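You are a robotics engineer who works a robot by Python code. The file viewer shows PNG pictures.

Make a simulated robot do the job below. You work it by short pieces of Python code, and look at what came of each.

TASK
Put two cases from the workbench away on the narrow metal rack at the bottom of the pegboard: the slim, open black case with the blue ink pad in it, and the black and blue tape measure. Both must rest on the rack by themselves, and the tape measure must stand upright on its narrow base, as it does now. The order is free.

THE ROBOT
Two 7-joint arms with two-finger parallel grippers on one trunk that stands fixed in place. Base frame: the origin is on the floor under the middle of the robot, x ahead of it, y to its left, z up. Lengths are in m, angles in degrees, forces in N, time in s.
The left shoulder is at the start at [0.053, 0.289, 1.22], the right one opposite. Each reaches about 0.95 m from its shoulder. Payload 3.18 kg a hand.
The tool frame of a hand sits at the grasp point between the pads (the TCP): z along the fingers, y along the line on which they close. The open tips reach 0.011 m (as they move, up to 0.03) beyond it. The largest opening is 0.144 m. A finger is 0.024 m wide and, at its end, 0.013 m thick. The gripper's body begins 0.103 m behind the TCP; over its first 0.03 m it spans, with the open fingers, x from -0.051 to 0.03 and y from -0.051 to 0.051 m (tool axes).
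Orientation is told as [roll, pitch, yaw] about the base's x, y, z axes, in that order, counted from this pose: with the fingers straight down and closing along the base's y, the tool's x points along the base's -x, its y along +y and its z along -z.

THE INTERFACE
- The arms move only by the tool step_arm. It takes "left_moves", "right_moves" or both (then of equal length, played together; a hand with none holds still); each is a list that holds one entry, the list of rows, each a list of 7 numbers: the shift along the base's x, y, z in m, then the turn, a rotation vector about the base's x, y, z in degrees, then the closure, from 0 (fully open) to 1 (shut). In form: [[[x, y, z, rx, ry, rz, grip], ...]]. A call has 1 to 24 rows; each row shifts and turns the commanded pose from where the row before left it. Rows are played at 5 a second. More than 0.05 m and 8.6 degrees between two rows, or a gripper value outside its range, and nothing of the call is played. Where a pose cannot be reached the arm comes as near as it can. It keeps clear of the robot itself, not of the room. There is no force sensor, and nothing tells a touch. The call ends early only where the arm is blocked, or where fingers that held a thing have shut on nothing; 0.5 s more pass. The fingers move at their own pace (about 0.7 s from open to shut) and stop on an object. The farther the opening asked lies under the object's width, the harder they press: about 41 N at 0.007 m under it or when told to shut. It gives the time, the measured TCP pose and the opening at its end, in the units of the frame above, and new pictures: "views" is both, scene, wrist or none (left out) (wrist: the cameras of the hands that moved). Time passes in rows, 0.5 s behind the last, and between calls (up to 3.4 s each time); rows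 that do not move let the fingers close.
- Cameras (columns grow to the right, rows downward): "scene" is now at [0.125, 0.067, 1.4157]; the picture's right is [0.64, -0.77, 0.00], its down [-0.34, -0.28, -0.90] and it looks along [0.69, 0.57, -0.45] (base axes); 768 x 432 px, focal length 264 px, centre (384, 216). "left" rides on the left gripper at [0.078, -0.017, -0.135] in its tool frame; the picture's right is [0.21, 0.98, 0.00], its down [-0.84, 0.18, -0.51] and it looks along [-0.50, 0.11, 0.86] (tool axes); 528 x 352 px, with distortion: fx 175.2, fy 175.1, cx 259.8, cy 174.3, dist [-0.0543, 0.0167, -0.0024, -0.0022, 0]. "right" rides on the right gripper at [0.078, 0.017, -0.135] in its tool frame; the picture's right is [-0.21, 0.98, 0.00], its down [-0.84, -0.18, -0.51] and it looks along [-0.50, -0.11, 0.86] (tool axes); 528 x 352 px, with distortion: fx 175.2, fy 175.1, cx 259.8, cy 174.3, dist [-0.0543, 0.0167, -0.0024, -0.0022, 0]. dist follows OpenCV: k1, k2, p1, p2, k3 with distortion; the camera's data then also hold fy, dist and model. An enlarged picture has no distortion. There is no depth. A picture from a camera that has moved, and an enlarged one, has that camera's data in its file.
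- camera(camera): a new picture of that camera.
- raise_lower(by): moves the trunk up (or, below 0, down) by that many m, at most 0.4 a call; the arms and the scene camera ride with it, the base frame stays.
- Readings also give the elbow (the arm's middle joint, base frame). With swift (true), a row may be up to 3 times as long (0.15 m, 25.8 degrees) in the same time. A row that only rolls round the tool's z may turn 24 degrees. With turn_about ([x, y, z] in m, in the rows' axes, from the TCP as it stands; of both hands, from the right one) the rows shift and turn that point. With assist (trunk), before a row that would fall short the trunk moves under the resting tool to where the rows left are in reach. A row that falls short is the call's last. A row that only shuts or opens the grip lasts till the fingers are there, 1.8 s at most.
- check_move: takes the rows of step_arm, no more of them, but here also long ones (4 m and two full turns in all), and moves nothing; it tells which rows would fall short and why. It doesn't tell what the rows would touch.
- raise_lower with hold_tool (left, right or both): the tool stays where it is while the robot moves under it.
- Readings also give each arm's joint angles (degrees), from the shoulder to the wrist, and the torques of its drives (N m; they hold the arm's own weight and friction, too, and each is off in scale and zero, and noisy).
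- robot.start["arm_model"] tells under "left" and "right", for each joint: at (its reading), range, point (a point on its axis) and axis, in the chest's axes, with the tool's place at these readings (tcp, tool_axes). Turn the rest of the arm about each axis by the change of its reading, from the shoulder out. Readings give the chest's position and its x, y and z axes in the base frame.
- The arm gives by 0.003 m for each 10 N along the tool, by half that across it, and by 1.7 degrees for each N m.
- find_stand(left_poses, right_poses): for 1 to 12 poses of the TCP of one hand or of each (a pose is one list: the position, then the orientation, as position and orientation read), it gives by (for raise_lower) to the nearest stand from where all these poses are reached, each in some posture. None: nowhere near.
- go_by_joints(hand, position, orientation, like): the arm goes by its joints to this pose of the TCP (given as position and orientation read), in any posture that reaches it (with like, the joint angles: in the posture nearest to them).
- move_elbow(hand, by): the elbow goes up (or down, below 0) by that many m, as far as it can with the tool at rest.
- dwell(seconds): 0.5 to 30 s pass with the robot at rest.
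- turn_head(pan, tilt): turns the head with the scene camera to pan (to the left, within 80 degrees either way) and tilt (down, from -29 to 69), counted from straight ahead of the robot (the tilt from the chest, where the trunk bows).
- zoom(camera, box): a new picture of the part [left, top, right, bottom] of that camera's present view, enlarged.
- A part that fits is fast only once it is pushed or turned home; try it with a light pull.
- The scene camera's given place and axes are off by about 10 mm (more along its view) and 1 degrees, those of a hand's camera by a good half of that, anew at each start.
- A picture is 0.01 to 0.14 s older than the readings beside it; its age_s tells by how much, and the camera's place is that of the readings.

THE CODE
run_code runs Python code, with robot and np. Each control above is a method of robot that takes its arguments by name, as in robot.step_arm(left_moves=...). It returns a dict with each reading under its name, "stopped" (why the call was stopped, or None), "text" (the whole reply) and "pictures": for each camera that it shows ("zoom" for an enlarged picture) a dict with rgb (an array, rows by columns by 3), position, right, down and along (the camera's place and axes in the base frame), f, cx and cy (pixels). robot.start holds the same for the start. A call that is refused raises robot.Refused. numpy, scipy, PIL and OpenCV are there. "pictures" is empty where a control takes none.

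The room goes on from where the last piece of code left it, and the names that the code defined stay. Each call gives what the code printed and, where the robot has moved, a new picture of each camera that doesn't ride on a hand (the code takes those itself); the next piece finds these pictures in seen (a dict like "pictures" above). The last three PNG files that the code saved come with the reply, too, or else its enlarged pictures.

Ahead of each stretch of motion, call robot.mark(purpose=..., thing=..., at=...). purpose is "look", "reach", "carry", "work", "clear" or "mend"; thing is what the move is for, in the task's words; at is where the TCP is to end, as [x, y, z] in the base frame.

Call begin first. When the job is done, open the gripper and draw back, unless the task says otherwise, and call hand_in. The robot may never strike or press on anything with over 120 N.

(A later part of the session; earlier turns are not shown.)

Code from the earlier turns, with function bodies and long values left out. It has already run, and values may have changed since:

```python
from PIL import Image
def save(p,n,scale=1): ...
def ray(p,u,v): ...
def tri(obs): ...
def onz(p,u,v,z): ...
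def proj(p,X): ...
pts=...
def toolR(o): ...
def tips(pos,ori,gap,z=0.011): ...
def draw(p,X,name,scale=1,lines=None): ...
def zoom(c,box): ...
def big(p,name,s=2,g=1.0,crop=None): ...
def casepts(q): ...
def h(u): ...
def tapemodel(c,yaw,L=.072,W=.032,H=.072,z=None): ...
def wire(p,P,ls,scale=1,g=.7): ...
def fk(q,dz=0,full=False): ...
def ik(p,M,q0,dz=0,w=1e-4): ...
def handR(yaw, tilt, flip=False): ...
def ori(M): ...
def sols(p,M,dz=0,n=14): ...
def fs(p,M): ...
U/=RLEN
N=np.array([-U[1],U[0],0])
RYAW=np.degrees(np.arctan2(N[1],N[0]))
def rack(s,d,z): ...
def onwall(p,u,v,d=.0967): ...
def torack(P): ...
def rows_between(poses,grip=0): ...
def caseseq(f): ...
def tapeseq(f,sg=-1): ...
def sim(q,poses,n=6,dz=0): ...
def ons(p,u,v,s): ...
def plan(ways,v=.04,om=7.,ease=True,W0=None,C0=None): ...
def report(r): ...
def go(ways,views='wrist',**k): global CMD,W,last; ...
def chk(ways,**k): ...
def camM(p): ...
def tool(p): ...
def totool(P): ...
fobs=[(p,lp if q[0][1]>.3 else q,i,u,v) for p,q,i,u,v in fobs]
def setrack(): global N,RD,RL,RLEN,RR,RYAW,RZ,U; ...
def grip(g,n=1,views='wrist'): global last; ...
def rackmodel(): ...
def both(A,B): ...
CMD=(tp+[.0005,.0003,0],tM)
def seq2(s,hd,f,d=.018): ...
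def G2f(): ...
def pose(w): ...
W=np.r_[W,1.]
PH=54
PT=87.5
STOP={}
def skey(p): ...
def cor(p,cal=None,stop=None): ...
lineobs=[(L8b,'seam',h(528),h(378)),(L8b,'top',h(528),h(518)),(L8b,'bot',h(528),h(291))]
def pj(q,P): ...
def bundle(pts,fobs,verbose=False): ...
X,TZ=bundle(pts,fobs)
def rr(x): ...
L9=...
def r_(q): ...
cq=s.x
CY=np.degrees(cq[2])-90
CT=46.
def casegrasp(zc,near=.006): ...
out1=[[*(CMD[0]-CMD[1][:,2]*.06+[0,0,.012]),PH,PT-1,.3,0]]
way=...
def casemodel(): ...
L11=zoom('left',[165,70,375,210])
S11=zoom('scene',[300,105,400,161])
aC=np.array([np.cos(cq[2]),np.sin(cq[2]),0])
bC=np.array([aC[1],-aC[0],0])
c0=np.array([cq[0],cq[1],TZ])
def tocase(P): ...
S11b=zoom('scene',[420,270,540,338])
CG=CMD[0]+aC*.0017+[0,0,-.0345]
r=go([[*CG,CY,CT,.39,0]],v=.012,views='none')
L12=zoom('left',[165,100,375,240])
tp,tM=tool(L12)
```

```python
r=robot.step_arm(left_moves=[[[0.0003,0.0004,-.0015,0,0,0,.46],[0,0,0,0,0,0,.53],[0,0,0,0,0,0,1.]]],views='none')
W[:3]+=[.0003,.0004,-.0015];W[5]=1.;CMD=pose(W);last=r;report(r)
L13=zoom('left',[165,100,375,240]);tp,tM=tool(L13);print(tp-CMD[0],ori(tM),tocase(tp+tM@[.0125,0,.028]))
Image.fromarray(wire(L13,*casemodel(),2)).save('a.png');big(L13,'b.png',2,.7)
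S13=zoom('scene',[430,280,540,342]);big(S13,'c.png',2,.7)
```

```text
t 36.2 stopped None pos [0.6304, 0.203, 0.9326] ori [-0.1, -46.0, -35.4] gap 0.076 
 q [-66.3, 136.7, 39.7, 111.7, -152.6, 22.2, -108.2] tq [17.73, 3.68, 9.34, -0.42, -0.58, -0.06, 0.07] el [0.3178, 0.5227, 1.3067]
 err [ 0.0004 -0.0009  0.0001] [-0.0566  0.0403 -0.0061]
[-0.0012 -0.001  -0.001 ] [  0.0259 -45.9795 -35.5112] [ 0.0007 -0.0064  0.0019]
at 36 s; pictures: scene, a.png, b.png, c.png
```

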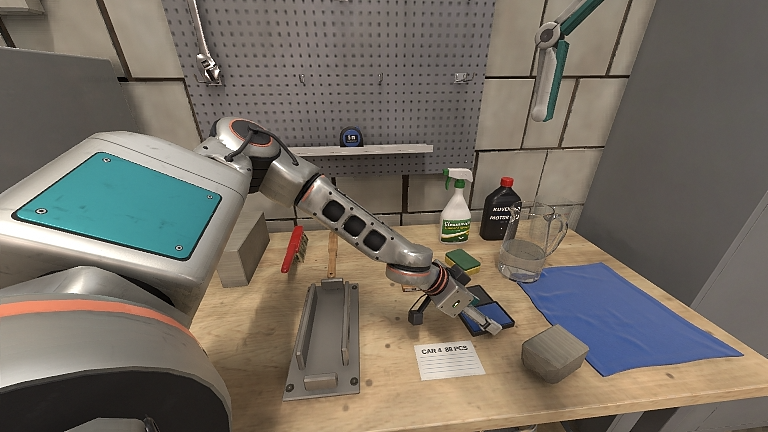

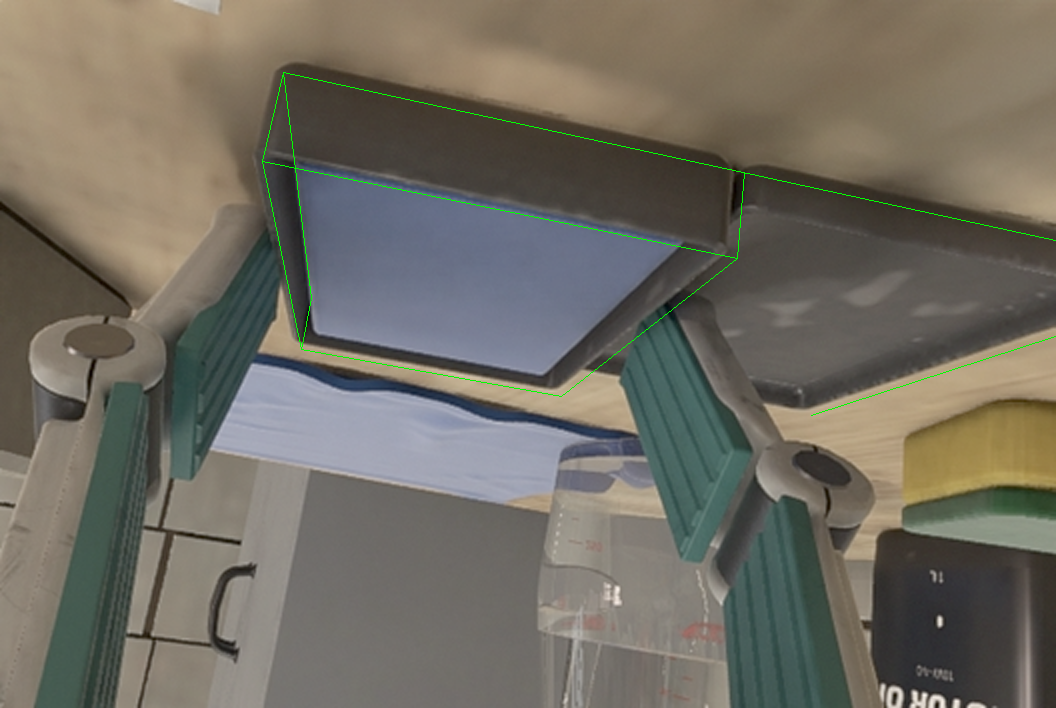

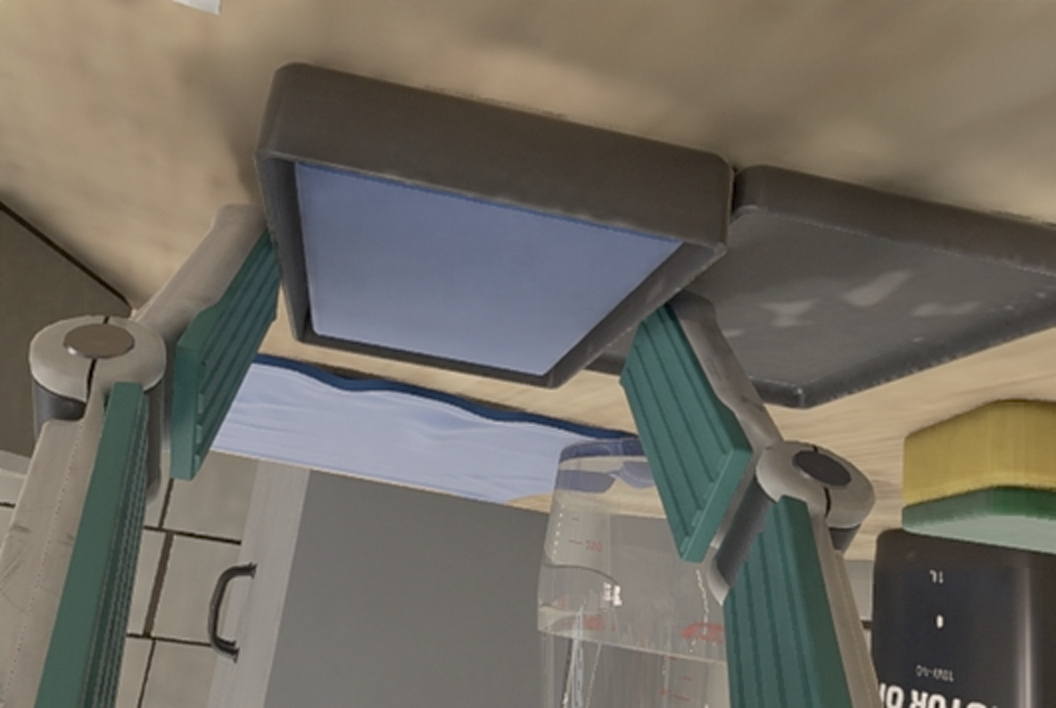

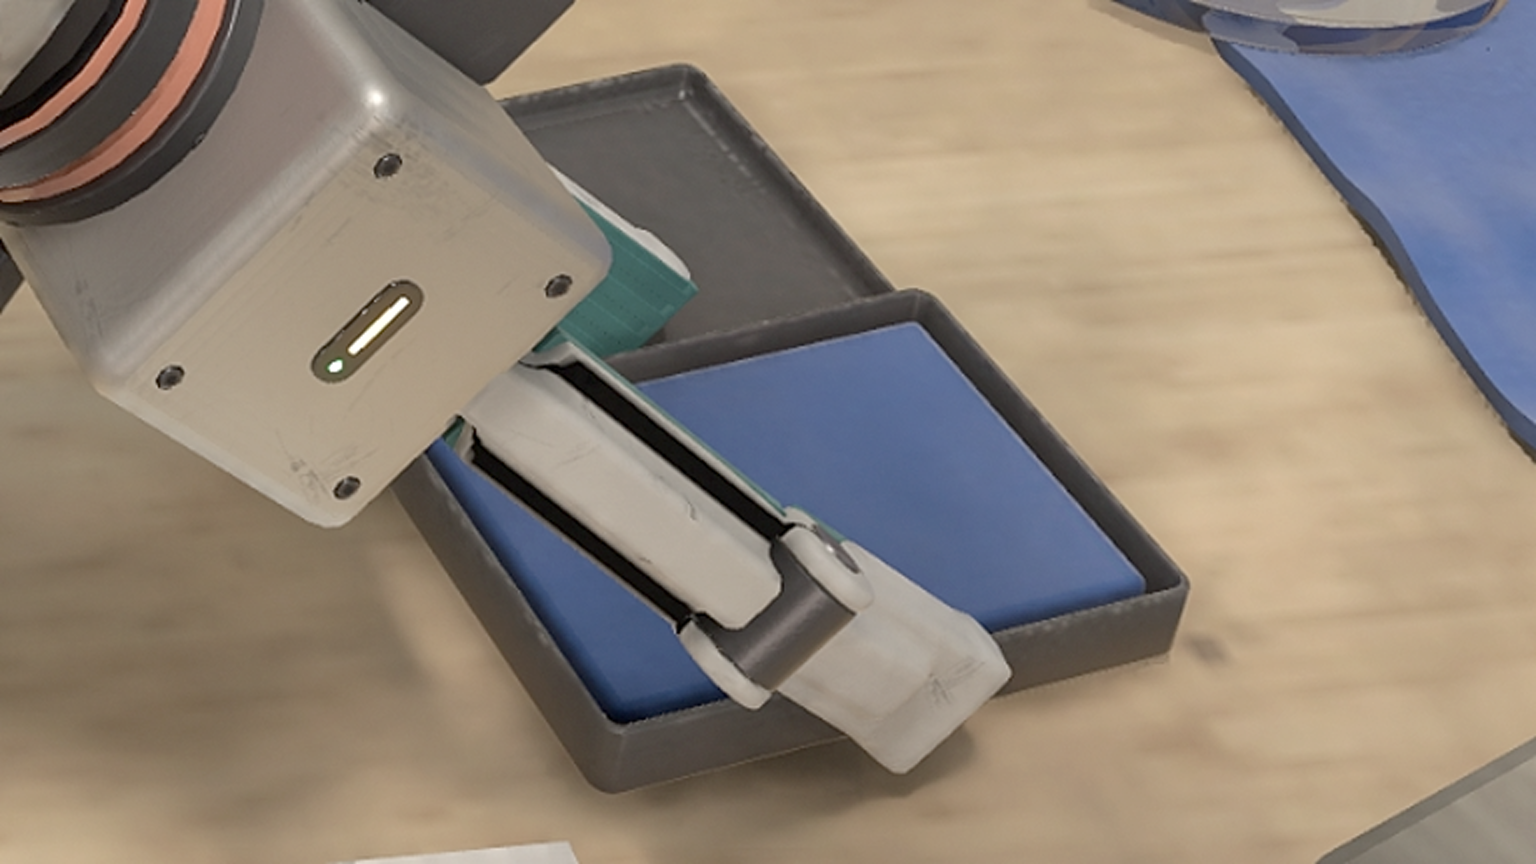

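```python
Pc,lsc=casemodel();Pcase=(Pc+[0,0,-.0013]-.0014*aC-tp)@tM
robot.mark(purpose='carry',thing='open black case with the blue ink pad',at=[float(x) for x in rack(.14,.026,.04)])
r=go([[*(CMD[0]+[-.003,.002,.045]),CY,CT,1,0]],v=.012,views='none')
L14=zoom('left',[165,100,375,240]);tp,tM=tool(L14);print(tp-CMD[0],ori(tM))
Image.fromarray(wire(L14,Pcase@tM.T+tp,lsc,2)).save('a.png');big(L14,'b.png',2,.7)
S14=zoom('scene',[420,260,550,333]);Image.fromarray(wire(S14,Pcase@tM.T+tp,lsc,2)).save('c.png')
```

```text
t 37.7 stopped None pos [0.6272, 0.2058, 0.9777] ori [-0.2, -46.0, -35.4] gap 0.076 
 q [-56.6, 138.3, 34.5, 114.2, -144.6, 19.5, -109.2] tq [18.58, 5.46, 9.15, -1.79, -0.38, -0.28, 0.04] el [0.3073, 0.5196, 1.3513]
 err [ 0.0002 -0.0001  0.0002] [-0.1132  0.0805 -0.078 ]
[-0.0018 -0.0017 -0.0016] [ -0.0749 -45.8729 -35.5495]
at 38 s; pictures: scene, a.png, b.png, c.png
```

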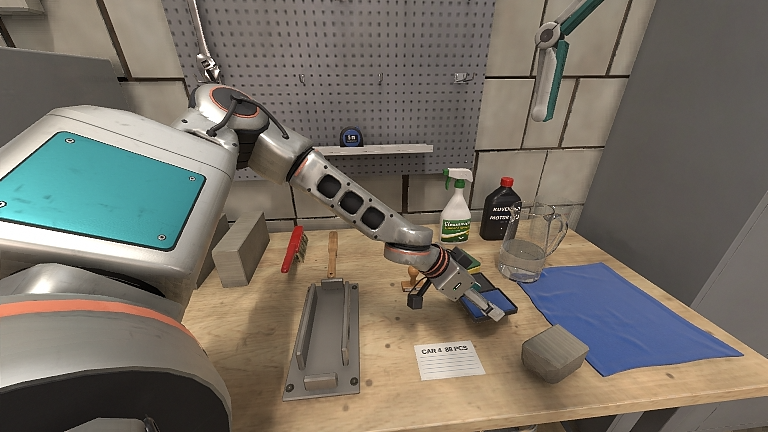

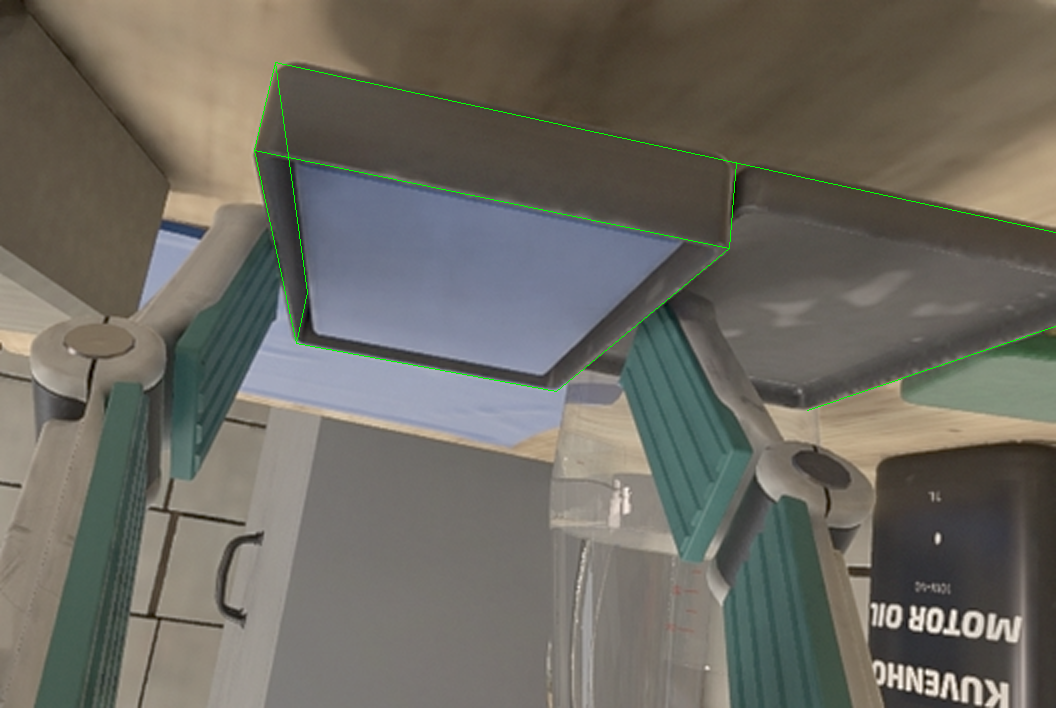

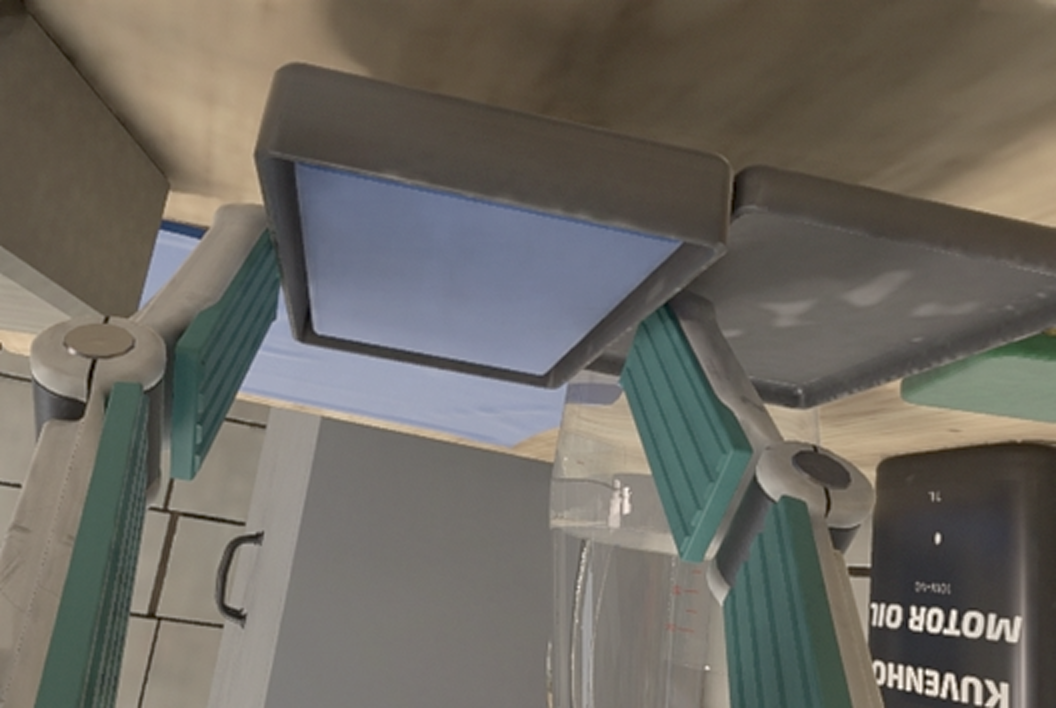

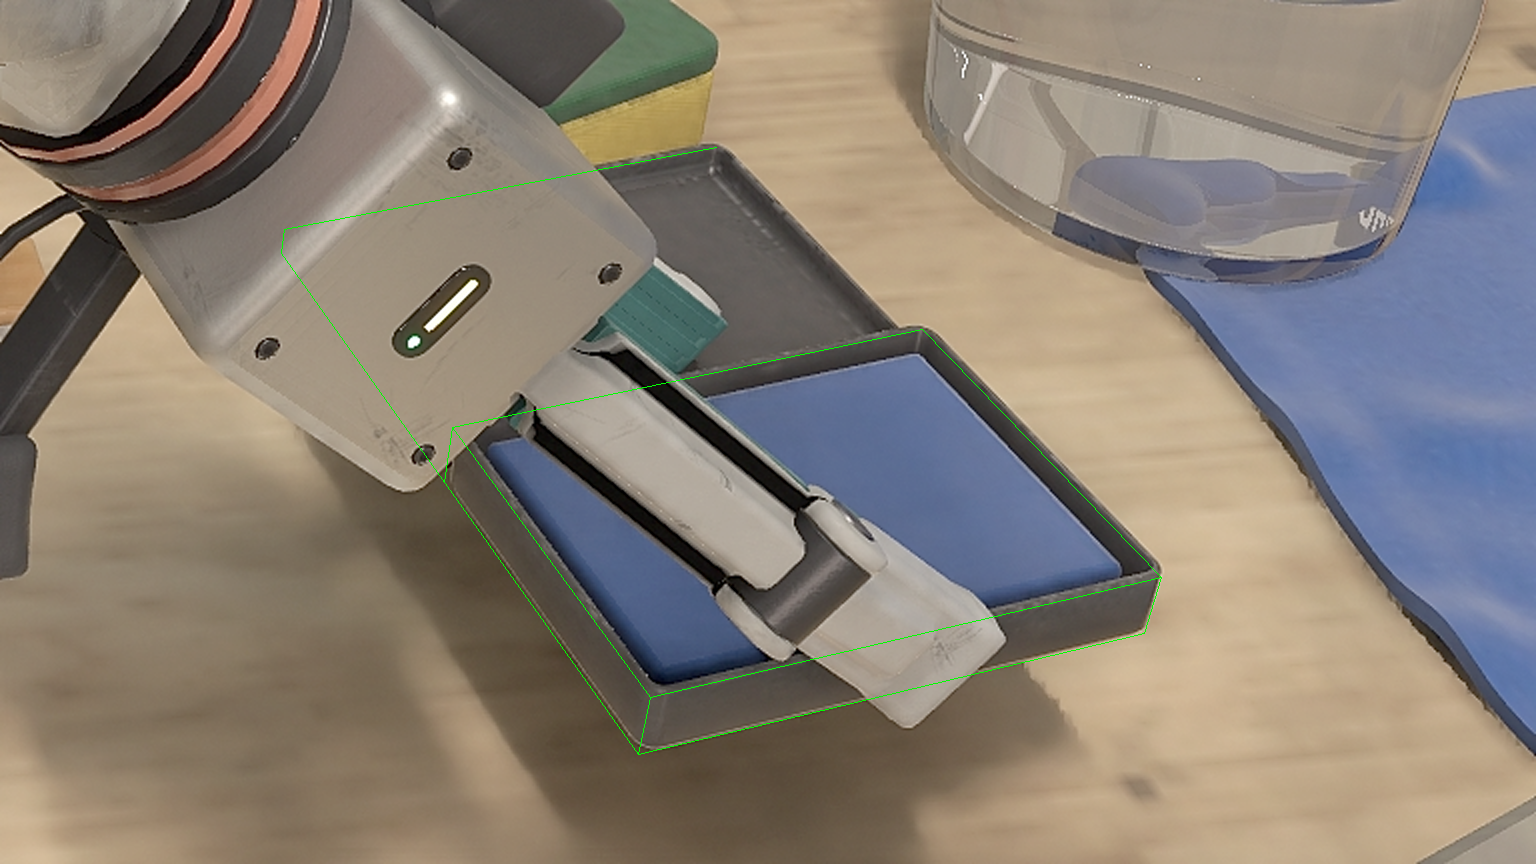

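```python
ks=list(casepts(cq))
def place(sc,tilt,gap=.006,hd=None):
    M=handR(RYAW if hd is None else hd,tilt,0);Q=Pcase@M.T;Q=np.c_[Q@U,Q@N,Q[:,2]]
    far=(Q[ks.index('FRb')]+Q[ks.index('ERb')])/2;near=(Q[ks.index('FLb')]+Q[ks.index('ELb')])/2
    d=RD-gap-far[1];zl=np.interp(.004-d,[near[1],far[1]],[near[2],far[2]])
    z=max(-far[2],.014-zl);return d,z,z+far[2],z+zl-.014
def cway(sc,tilt):
    d,z,_,_=place(sc,tilt)
    return [[.605,.26,1.10,CY+10,CT,1,0],[.555,.52,1.27,12,CT-1,1,0],[*rack(sc,-.075,.092),RYAW,43,1,0],[*rack(sc,d-.025,z+.03),RYAW,tilt+2.5,1,0]],[[*rack(sc,d-.002,z+.012),RYAW,tilt+1,1,0],[*rack(sc,d,z),RYAW,tilt,1,0]]
for sc in(.125,.14,.155):
    for tilt in(37,38,39):
        a,b=cway(sc,tilt);print(sc,tilt,np.round(place(sc,tilt),4),robot.check_move(left_moves=[rows_between([CMD]+[pose(w) for w in a+b],1)])['text'][:140])
print(torack(onwall(cor(S11),304,300,.045)),torack(onwall(cor(S11),489,300,.045)))
```

```text
0.125 37 [ 0.0248  0.0428  0.0002 -0.    ] every row is in reach
0.125 38 [ 0.0241  0.0432  0.0018 -0.    ] every row is in reach
0.125 39 [ 0.0234  0.0436  0.0033 -0.    ] every row is in reach
0.14 37 [ 0.0248  0.0428  0.0002 -0.    ] every row is in reach
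0.14 38 [ 0.0241  0.0432  0.0018 -0.    ] every row is in reach
0.14 39 [ 0.0234  0.0436  0.0033 -0.    ] every row is in reach
0.155 37 [ 0.0248  0.0428  0.0002 -0.    ] every row is in reach
0.155 38 [ 0.0241  0.0432  0.0018 -0.    ] every row is in reach
0.155 39 [ 0.0234  0.0436  0.0033 -0.    ] every row is in reach
[0.2503 0.045  0.0165] [0.326  0.045  0.0145]
at 38 s; pictures: scene
```

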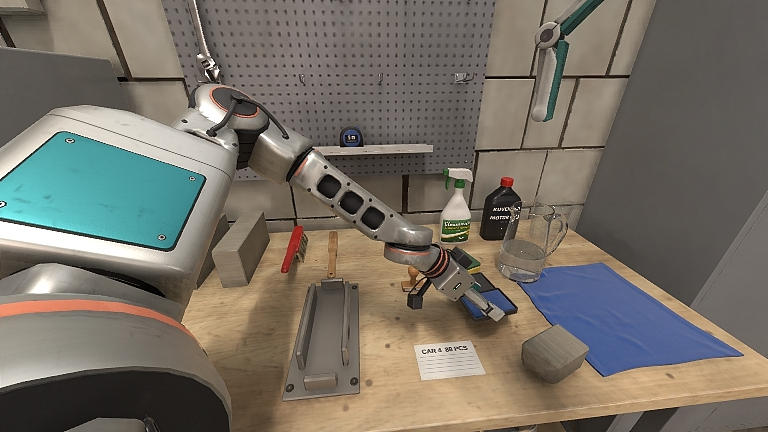

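```python
SC=.14;a,b=cway(SC,37.2)
rows,out=plan(a,v=.036,om=6);ok=True
for w in out:
    p,M=pose(w);Q=np.array([torack(x) for x in Pcase@M.T+p]);print(np.round([Q[:,0].min(),Q[:,0].max(),Q[:,1].max(),Q[:,2].min()],3),end=' ')
    if Q[:,1].max()>-.03 and (Q[:,2].min()<.028 or Q[:,0].max()>.23): ok=False
t=robot.check_move(left_moves=[rows[:24]])['text'];print(len(rows),t,ok)
if ok and len(rows)<=24 and 'every row' in t:
    robot.mark(purpose='carry',thing='open black case with the blue ink pad',at=[float(x) for x in b[-1][:3]])
    r=go(a,v=.036,om=6)
    L15=zoom('left',[135,60,435,260]);tp,tM=tool(L15);print(tp-CMD[0],ori(tM),torack(tp),torack(CMD[0]))
    Image.fromarray(wire(L15,*both(rackmodel(),(Pcase@tM.T+tp,lsc)),2)).save('a.png');big(L15,'b.png',2,.8)
```

```text
[ 0.507  0.64  -0.261 -0.264] [ 0.492  0.629 -0.255 -0.231] [ 0.474  0.617 -0.248 -0.2  ] [ 0.454  0.602 -0.238 -0.17 ] [ 0.43   0.584 -0.227 -0.143] [ 0.404  0.563 -0.213 -0.118] [ 0.377  0.541 -0.198 -0.096] [ 0.348  0.517 -0.183 -0.076] [ 0.32   0.492 -0.167 -0.057] [ 0.291  0.466 -0.151 -0.04 ] [ 0.262  0.44  -0.134 -0.024] [ 0.233  0.413 -0.118 -0.01 ] [ 0.205  0.384 -0.102  0.003] [ 0.177  0.356 -0.086  0.015] [ 0.151  0.327 -0.072  0.025] [ 0.128  0.3   -0.061  0.033] [ 0.106  0.272 -0.05   0.041] [ 0.085  0.242 -0.04   0.048] [ 0.062  0.211 -0.027  0.054] [ 0.039  0.182 -0.008  0.057] [0.027 0.17  0.021 0.051] [0.031 0.174 0.054 0.04 ] [0.034 0.177 0.069 0.033] 23 every row is in reach True
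t 42.9 stopped None pos [0.5943, 0.7765, 1.2959] ori [-0.2, -39.9, 44.9] gap 0.076 
 q [-18.2, 133.6, 4.6, 63.6, -85.5, 68.8, -164.2] tq [13.38, 18.45, 7.42, -6.15, -0.53, -0.64, 0.05] el [0.1633, 0.5526, 1.4488]
 err [ 0.0015  0.0001 -0.0028] [ 0.0326 -0.2501 -0.2638]
[-0.0004 -0.002  -0.0037] [  0.0773 -39.7679  44.7821] [ 0.1412 -0.002   0.0692] [ 0.14   -0.0003  0.0729]
at 43 s; pictures: scene, a.png, b.png
```

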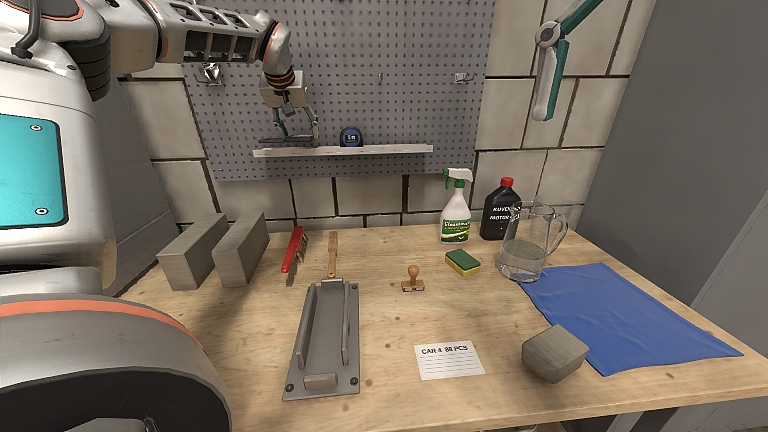

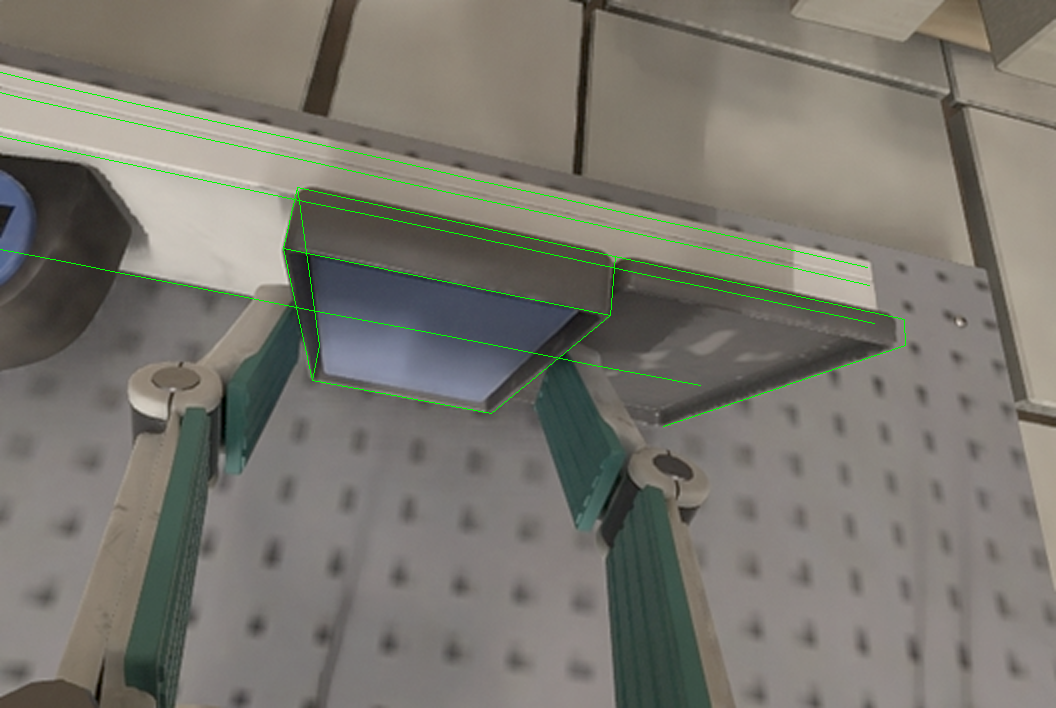

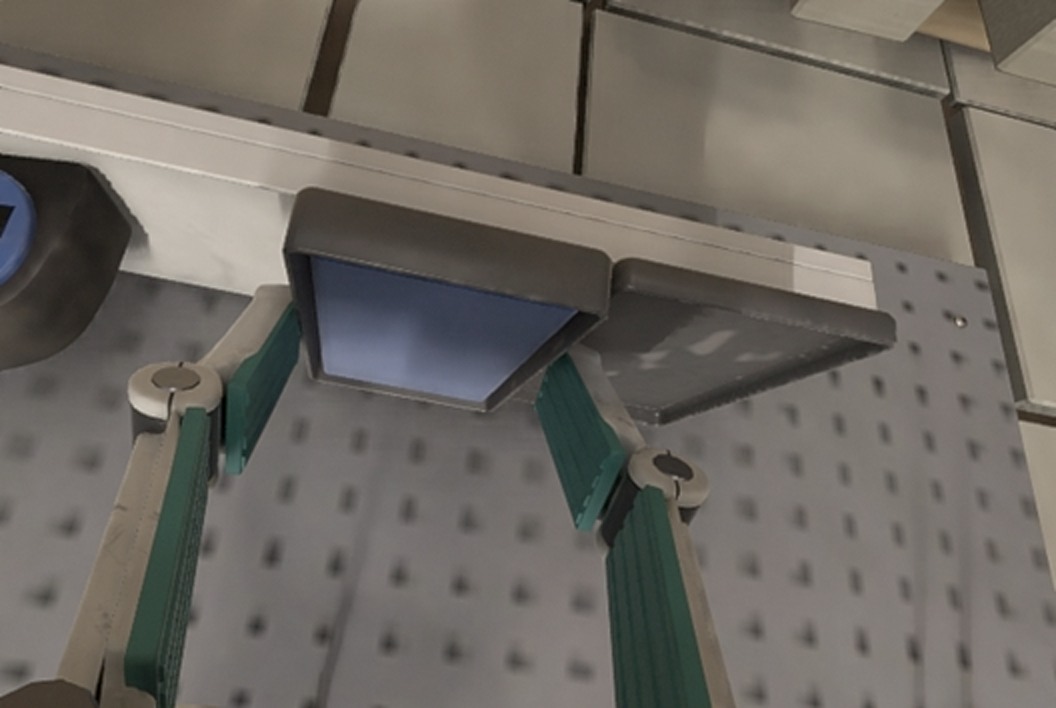

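```python
L15a=zoom('left',[330,110,414,166]);L15b=zoom('left',[115,70,265,170]);S15=zoom('scene',[240,100,368,172])
big(L15a,'a.png',2);big(L15b,'b.png',2);Image.fromarray(wire(S15,Pcase@tM.T+tp,lsc,2)).save('c.png')
```

```text
at 43 s; pictures: a.png, b.png, c.png
```

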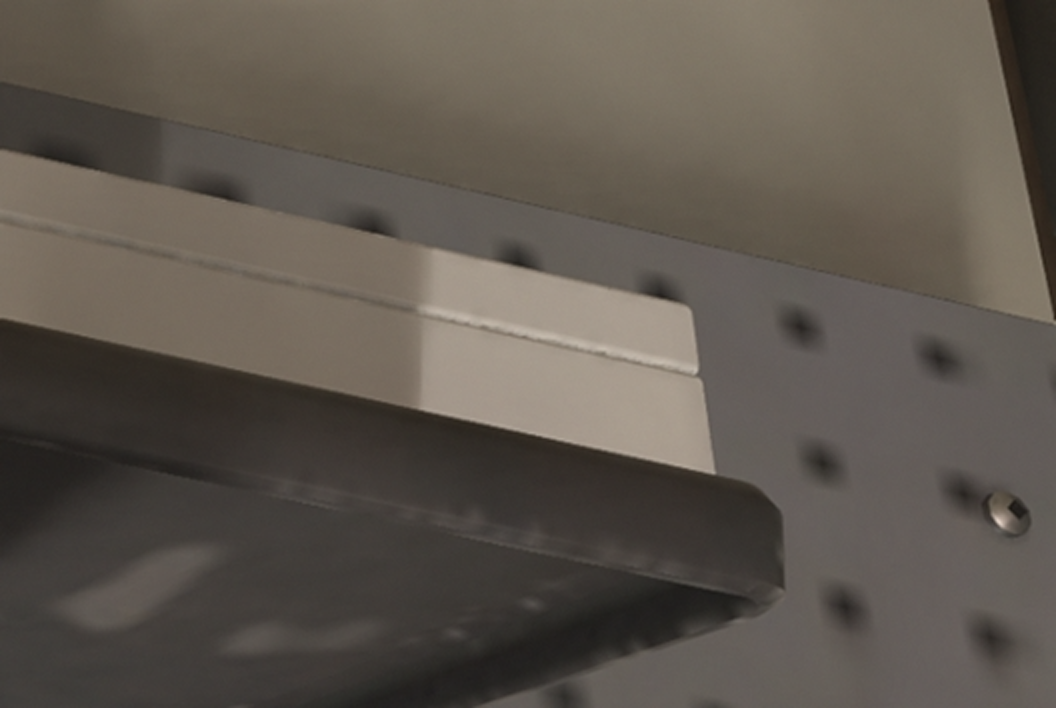

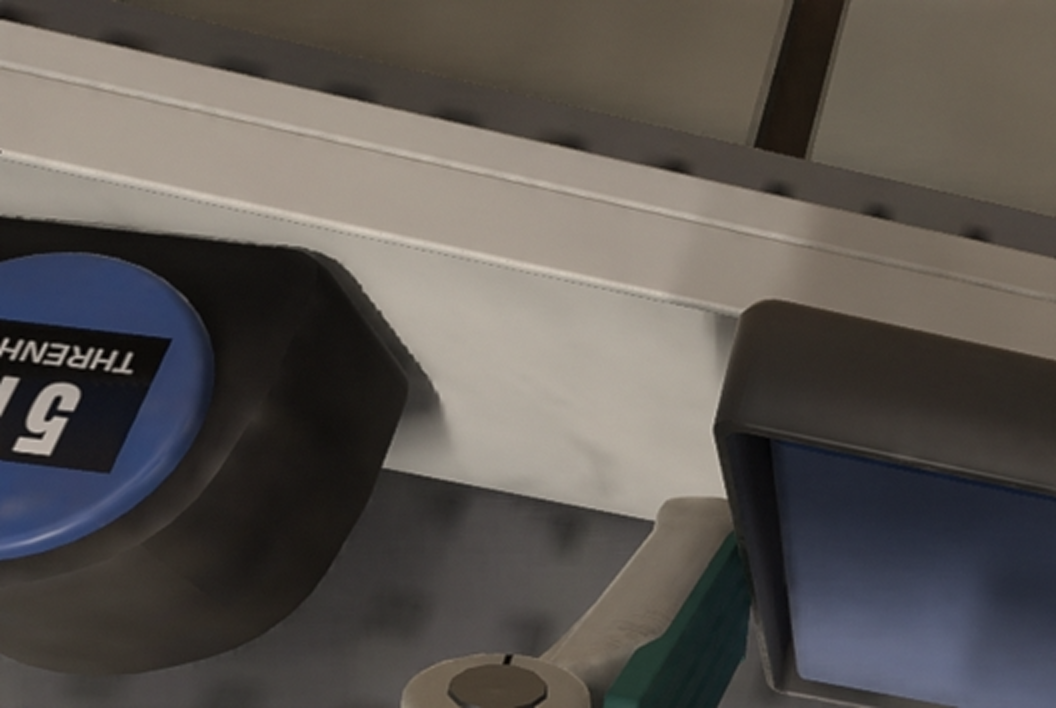

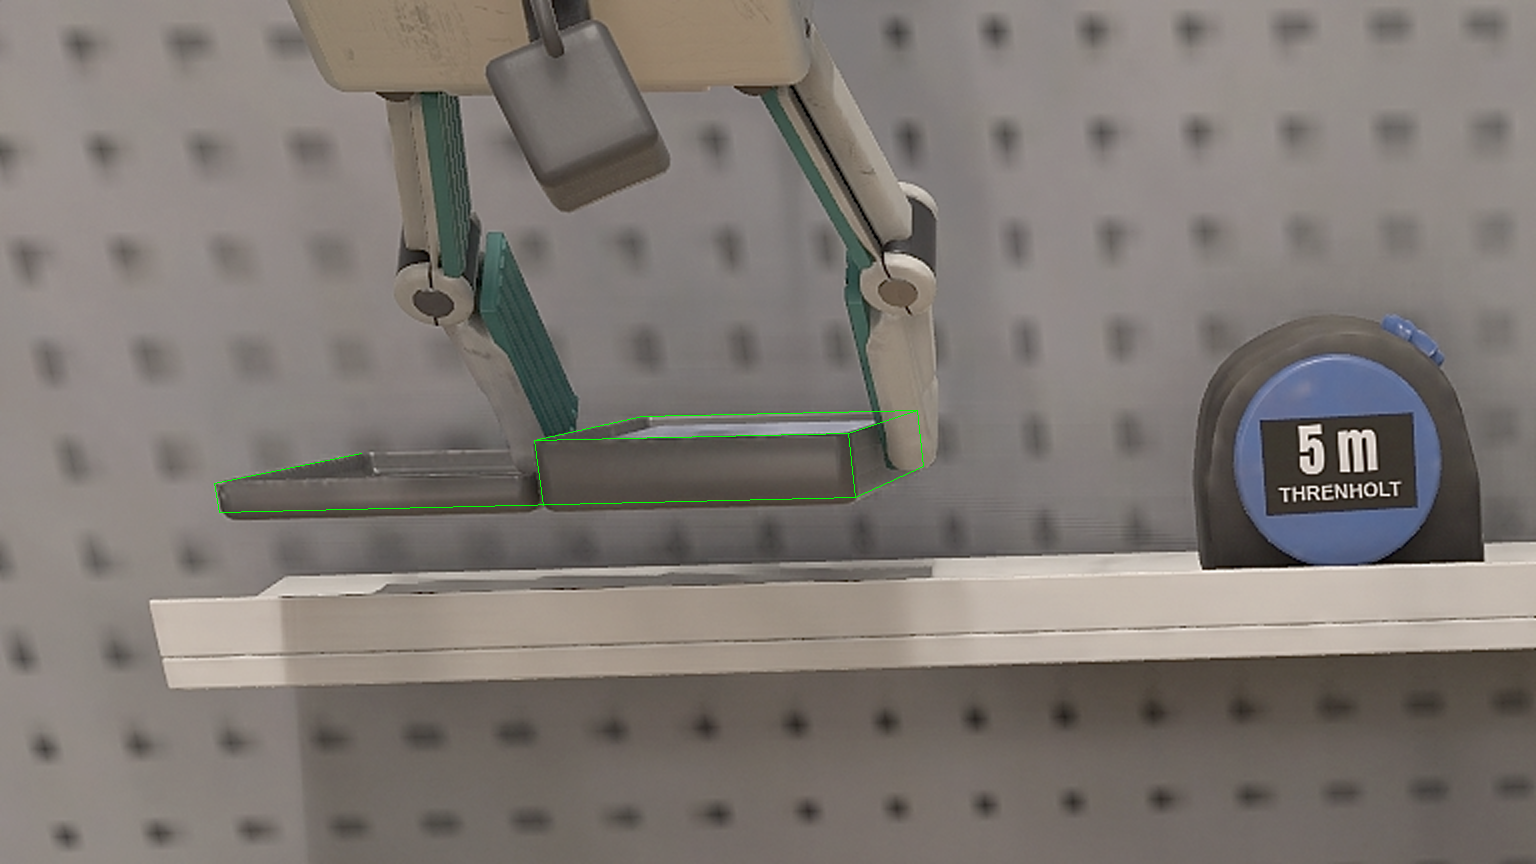

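```python
cam_old=cor(L15a);Pcam=(Pcase@tM.T+tp-cam_old['position'])@camM(cam_old)
pts['rackL_seam'].append((L15a,h(701),h(377)));pts['rackL_bot'].append((L15a,h(692),h(305)))
lineobs+=[(L15b,'bot',h(528),h(138)),(L15b,'seam',h(528),h(185)),(L15b,'top',h(528),h(269)),(L15b,'back',h(528),h(496)),(L15b,'seam',h(5),h(68)),(L15b,'top',h(5),h(154)),
 (L9,'seam',h(528),h(252)),(L9,'top',h(528),h(372)),(L9,'bot',h(528),h(178))]
X,TZ2=bundle(pts,fobs);setrack()
cn=cor(L15a);Pw=Pcam@camM(cn).T+cn['position']
print(STOP[skey(L15a)])
for k in('FLb','FRb','ELb','ERb','FRt'): print(k,torack(Pw[ks.index(k)]))
print('cmd',torack(CMD[0]))
print('lip inner edge',torack(onz(cor(L15b),h(528),h(274),X['rackL_top'][2])))
Image.fromarray(wire(S15,*both(rackmodel(),(Pw,lsc)),2)).save('c.png')
```

```text
S [-0.0043  0.0012  0.0228] [ 0.2737 -0.0393  0.4815]
L [ 0.0024 -0.0001  0.0012] [-0.2374  0.0607  0.048 ]
R [-0.0012  0.006   0.001 ] [-0.0396 -0.3884 -0.3092]
[0.0124 0.0009 0.0114 0.9009] [0.0003 0.0005 0.001  0.0013] cost 32.51926854931137 288 2.6003425163068767
rackL_top [0.4935 0.8744 1.2401] [0.0007 0.0011 0.0007]
rackL_bot [0.4936 0.8744 1.2184] [0.0007 0.001  0.0006]
rackL_seam [0.4937 0.8742 1.2263] [0.0007 0.001  0.0006]
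rackL_back [0.5624 0.943  1.226 ] [0.0012 0.0019 0.0009]
rackR_top [0.8741 0.4928 1.2401] [0.0013 0.0011 0.0007]
rackR_bot [0.874  0.4925 1.2185] [0.0014 0.0012 0.0006]
rackR_seam [0.8743 0.4924 1.2262] [0.0014 0.0012 0.0006]
rackR_back [0.9421 0.5603 1.226 ] [0.0024 0.0019 0.0009]
[0.4937 0.8742 1.2263] 44.90956902374829 0.5390823598540998 0.0965904807933203
[-0.0002  0.0002  0.0004 -0.0003 -0.0003 -0.0003]
FLb [ 0.1779 -0.0393  0.0412]
FRb [0.178  0.0686 0.0294]
ELb [ 0.0347 -0.0392  0.0413]
ERb [0.0348 0.0687 0.0296]
FRt [0.1781 0.0701 0.0437]
cmd [0.1392 0.0011 0.0724]
lip inner edge [0.2161 0.0014 0.0138]
at 43 s; pictures: c.png
```

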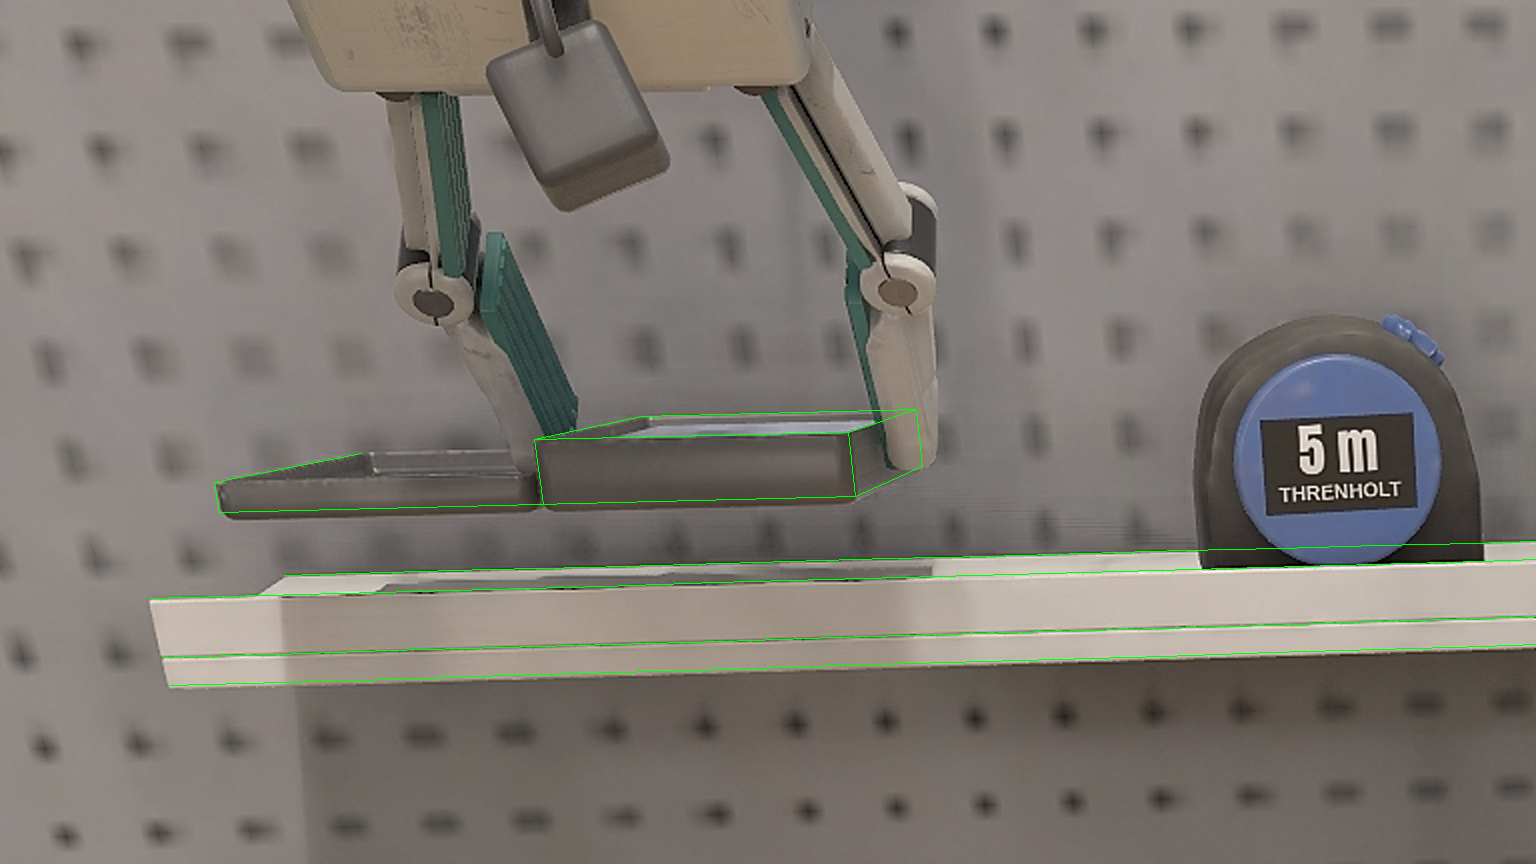

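```python
p0=CMD[0].copy()
b=[[*(p0+N*.019+[0,0,-.013]),W[3],38,1,0],[*(p0+N*.0227+[0,0,-.026]),W[3],37.2,1,0]]
rows,out=plan(b,v=.008);t=robot.check_move(left_moves=[rows])['text'];print(len(rows),t)
if 'every row' in t:
    robot.mark(purpose='carry',thing='open black case with the blue ink pad',at=[float(x) for x in b[-1][:3]])
    r=go(b,v=.008,views='none')
    L16=zoom('left',[135,60,435,260]);tp,tM=tool(L16);print(tp-CMD[0],ori(tM),torack(tp),torack(CMD[0]))
    cn=cor(L16);Pw=Pcam@camM(cn).T+cn['position']
    for k in('FLb','FRb','ELb','ERb','FRt'): print(k,torack(Pw[ks.index(k)]))
    Image.fromarray(wire(L16,*both(rackmodel(),(Pw,lsc)),2)).save('a.png');big(L16,'b.png',2,.8)
    S16=zoom('scene',[244,118,340,172]);big(S16,'c.png',2,.7)
```

```text
6 every row is in reach
t 44.6 stopped None pos [0.6093, 0.7911, 1.2715] ori [0.1, -37.5, 44.9] gap 0.076 
 q [-25.8, 133.2, 7.7, 55.9, -81.9, 69.7, -169.3] tq [15.43, 17.1, 6.87, -5.94, -0.58, -0.67, 0.1] el [0.1922, 0.552, 1.4297]
 err [ 0.0004 -0.0013 -0.0012] [ 0.2683 -0.1561 -0.0751]
[ 0.0003 -0.001  -0.0016] [  0.2511 -37.5219  44.6781] [0.1401 0.0233 0.0448] [0.1392 0.0238 0.0464]
FLb [ 0.1774 -0.0171  0.0186]
FRb [0.1775 0.0903 0.0026]
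ELb [ 0.0343 -0.0169  0.0192]
ERb [0.0343 0.0904 0.0032]
FRt [0.1775 0.0924 0.0168]
at 45 s; pictures: scene, a.png, b.png, c.png
```

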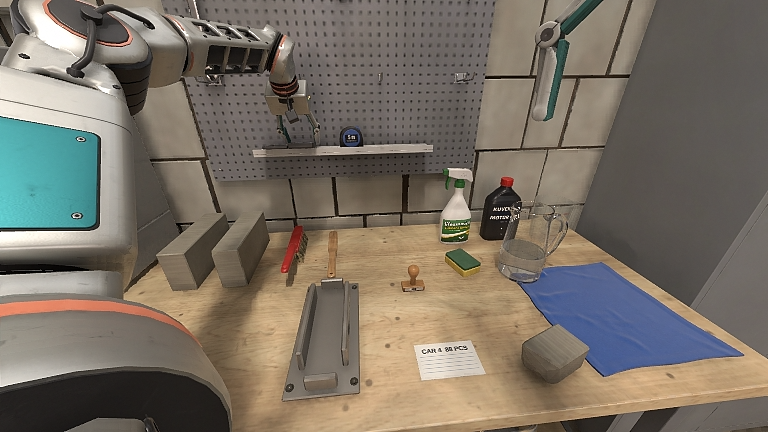

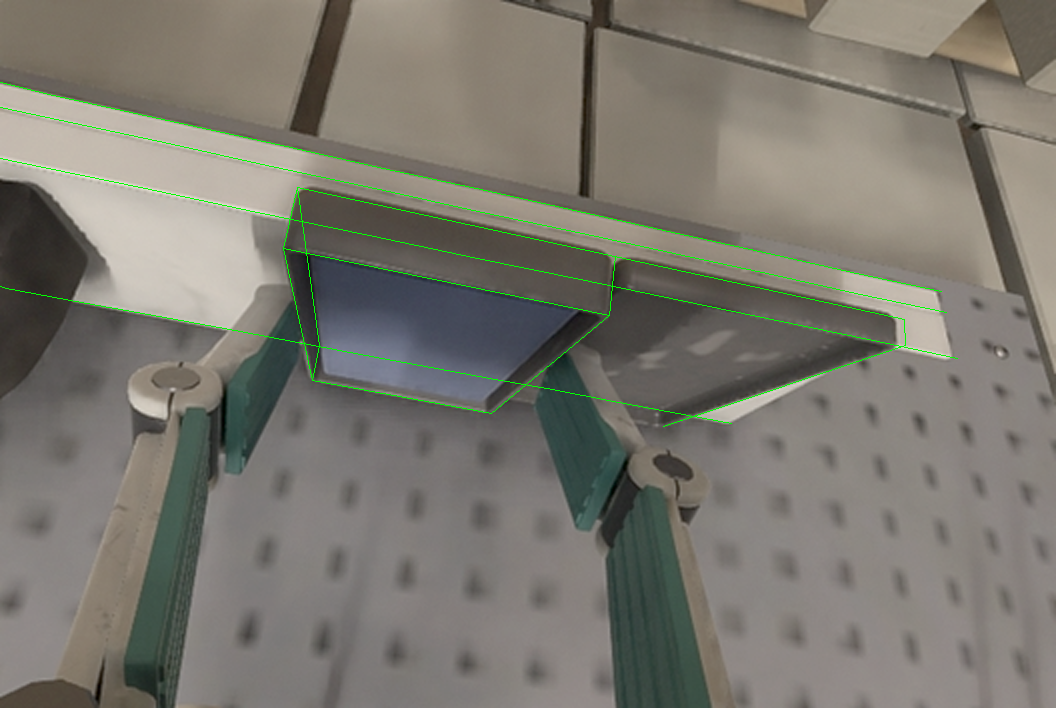

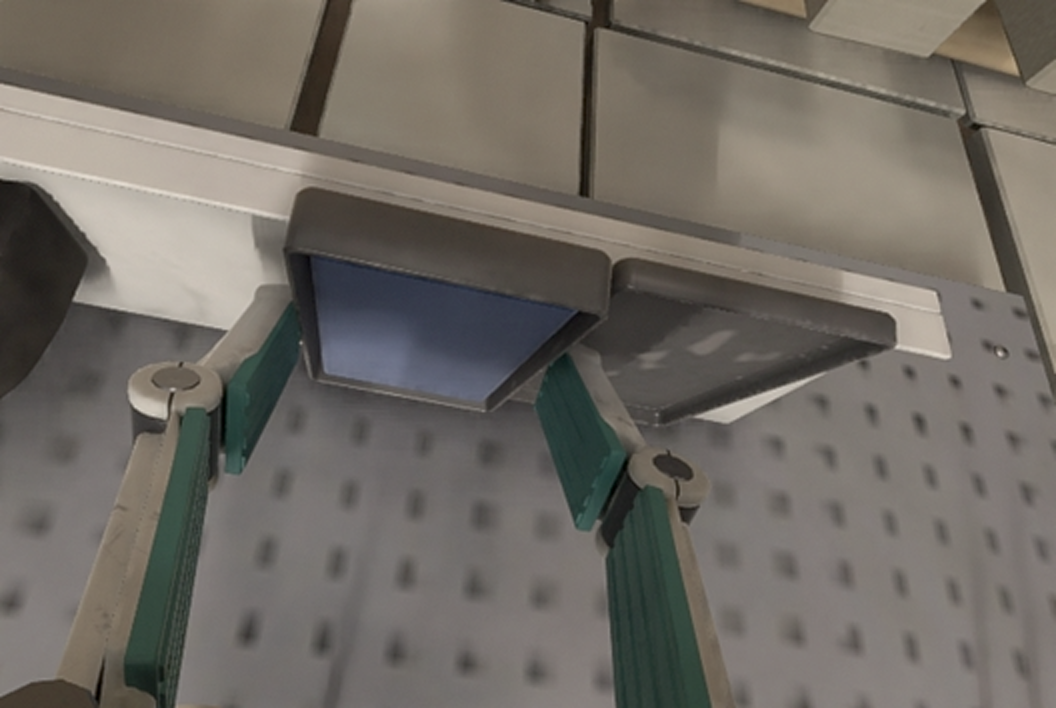

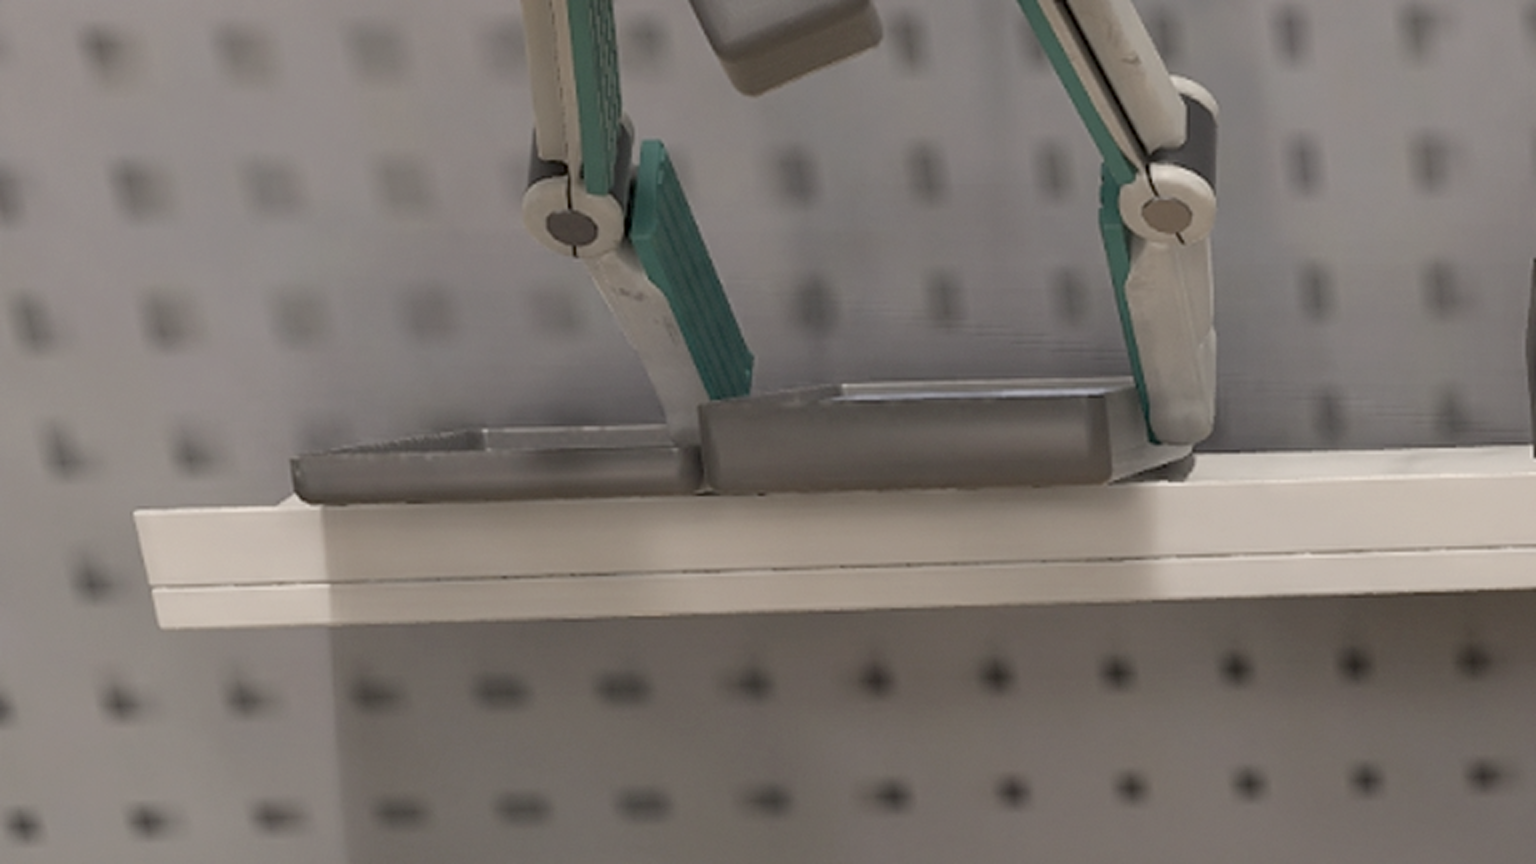

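```python
r=robot.step_arm(left_moves=[[[0,0,-.0018,0,0,0,1.]]],views='none');W[2]-=.0018;CMD=pose(W);report(r)
END=rack(SC,-.15,.14)
robot.mark(purpose='clear',thing='open black case with the blue ink pad',at=[float(x) for x in END])
r=robot.step_arm(left_moves=[[[0,0,0,0,0,0,.37]]],views='none');W[5]=.37;report(r)
L17=zoom('left',[135,60,435,260]);cn=cor(L17);Pw=Pcam@camM(cn).T+cn['position']
Image.fromarray(wire(L17,*both(rackmodel(),(Pw,lsc)),2)).save('a.png')
S17=zoom('scene',[244,118,340,172]);big(S17,'c.png',2,.7)
ret=[[*(CMD[0]-N*.012+[0,0,.028]),W[3],39,.36,0],[*(CMD[0]-N*.07+[0,0,.068]),W[3],42,.25,0],[*END,W[3],42,0,0]]
chk(ret,v=.028)
```

```text
t 45.0 stopped None pos [0.609, 0.7912, 1.2714] ori [0.0, -37.6, 44.8] gap 0.076 
 q [-25.8, 133.2, 7.7, 55.9, -81.9, 69.7, -169.2] tq [14.49, 16.67, 6.66, -5.14, -0.46, -0.45, 0.07] el [0.1922, 0.552, 1.4297]
 err [ 0.0001 -0.0012  0.0005] [ 0.2824 -0.2832 -0.2357]
t 45.6 stopped None pos [0.6086, 0.791, 1.2707] ori [0.0, -37.1, 45.0] gap 0.0908 
 q [-26.3, 133.3, 7.9, 55.2, -81.5, 70.3, -170.0] tq [14.59, 17.48, 6.38, -5.68, -0.56, -0.65, 0.16] el [0.1954, 0.55, 1.4309]
 err [-0.0003 -0.0014 -0.0002] [-0.0707  0.0707 -0.0357]
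9 every row is in reach
at 46 s; pictures: scene, a.png, c.png
```

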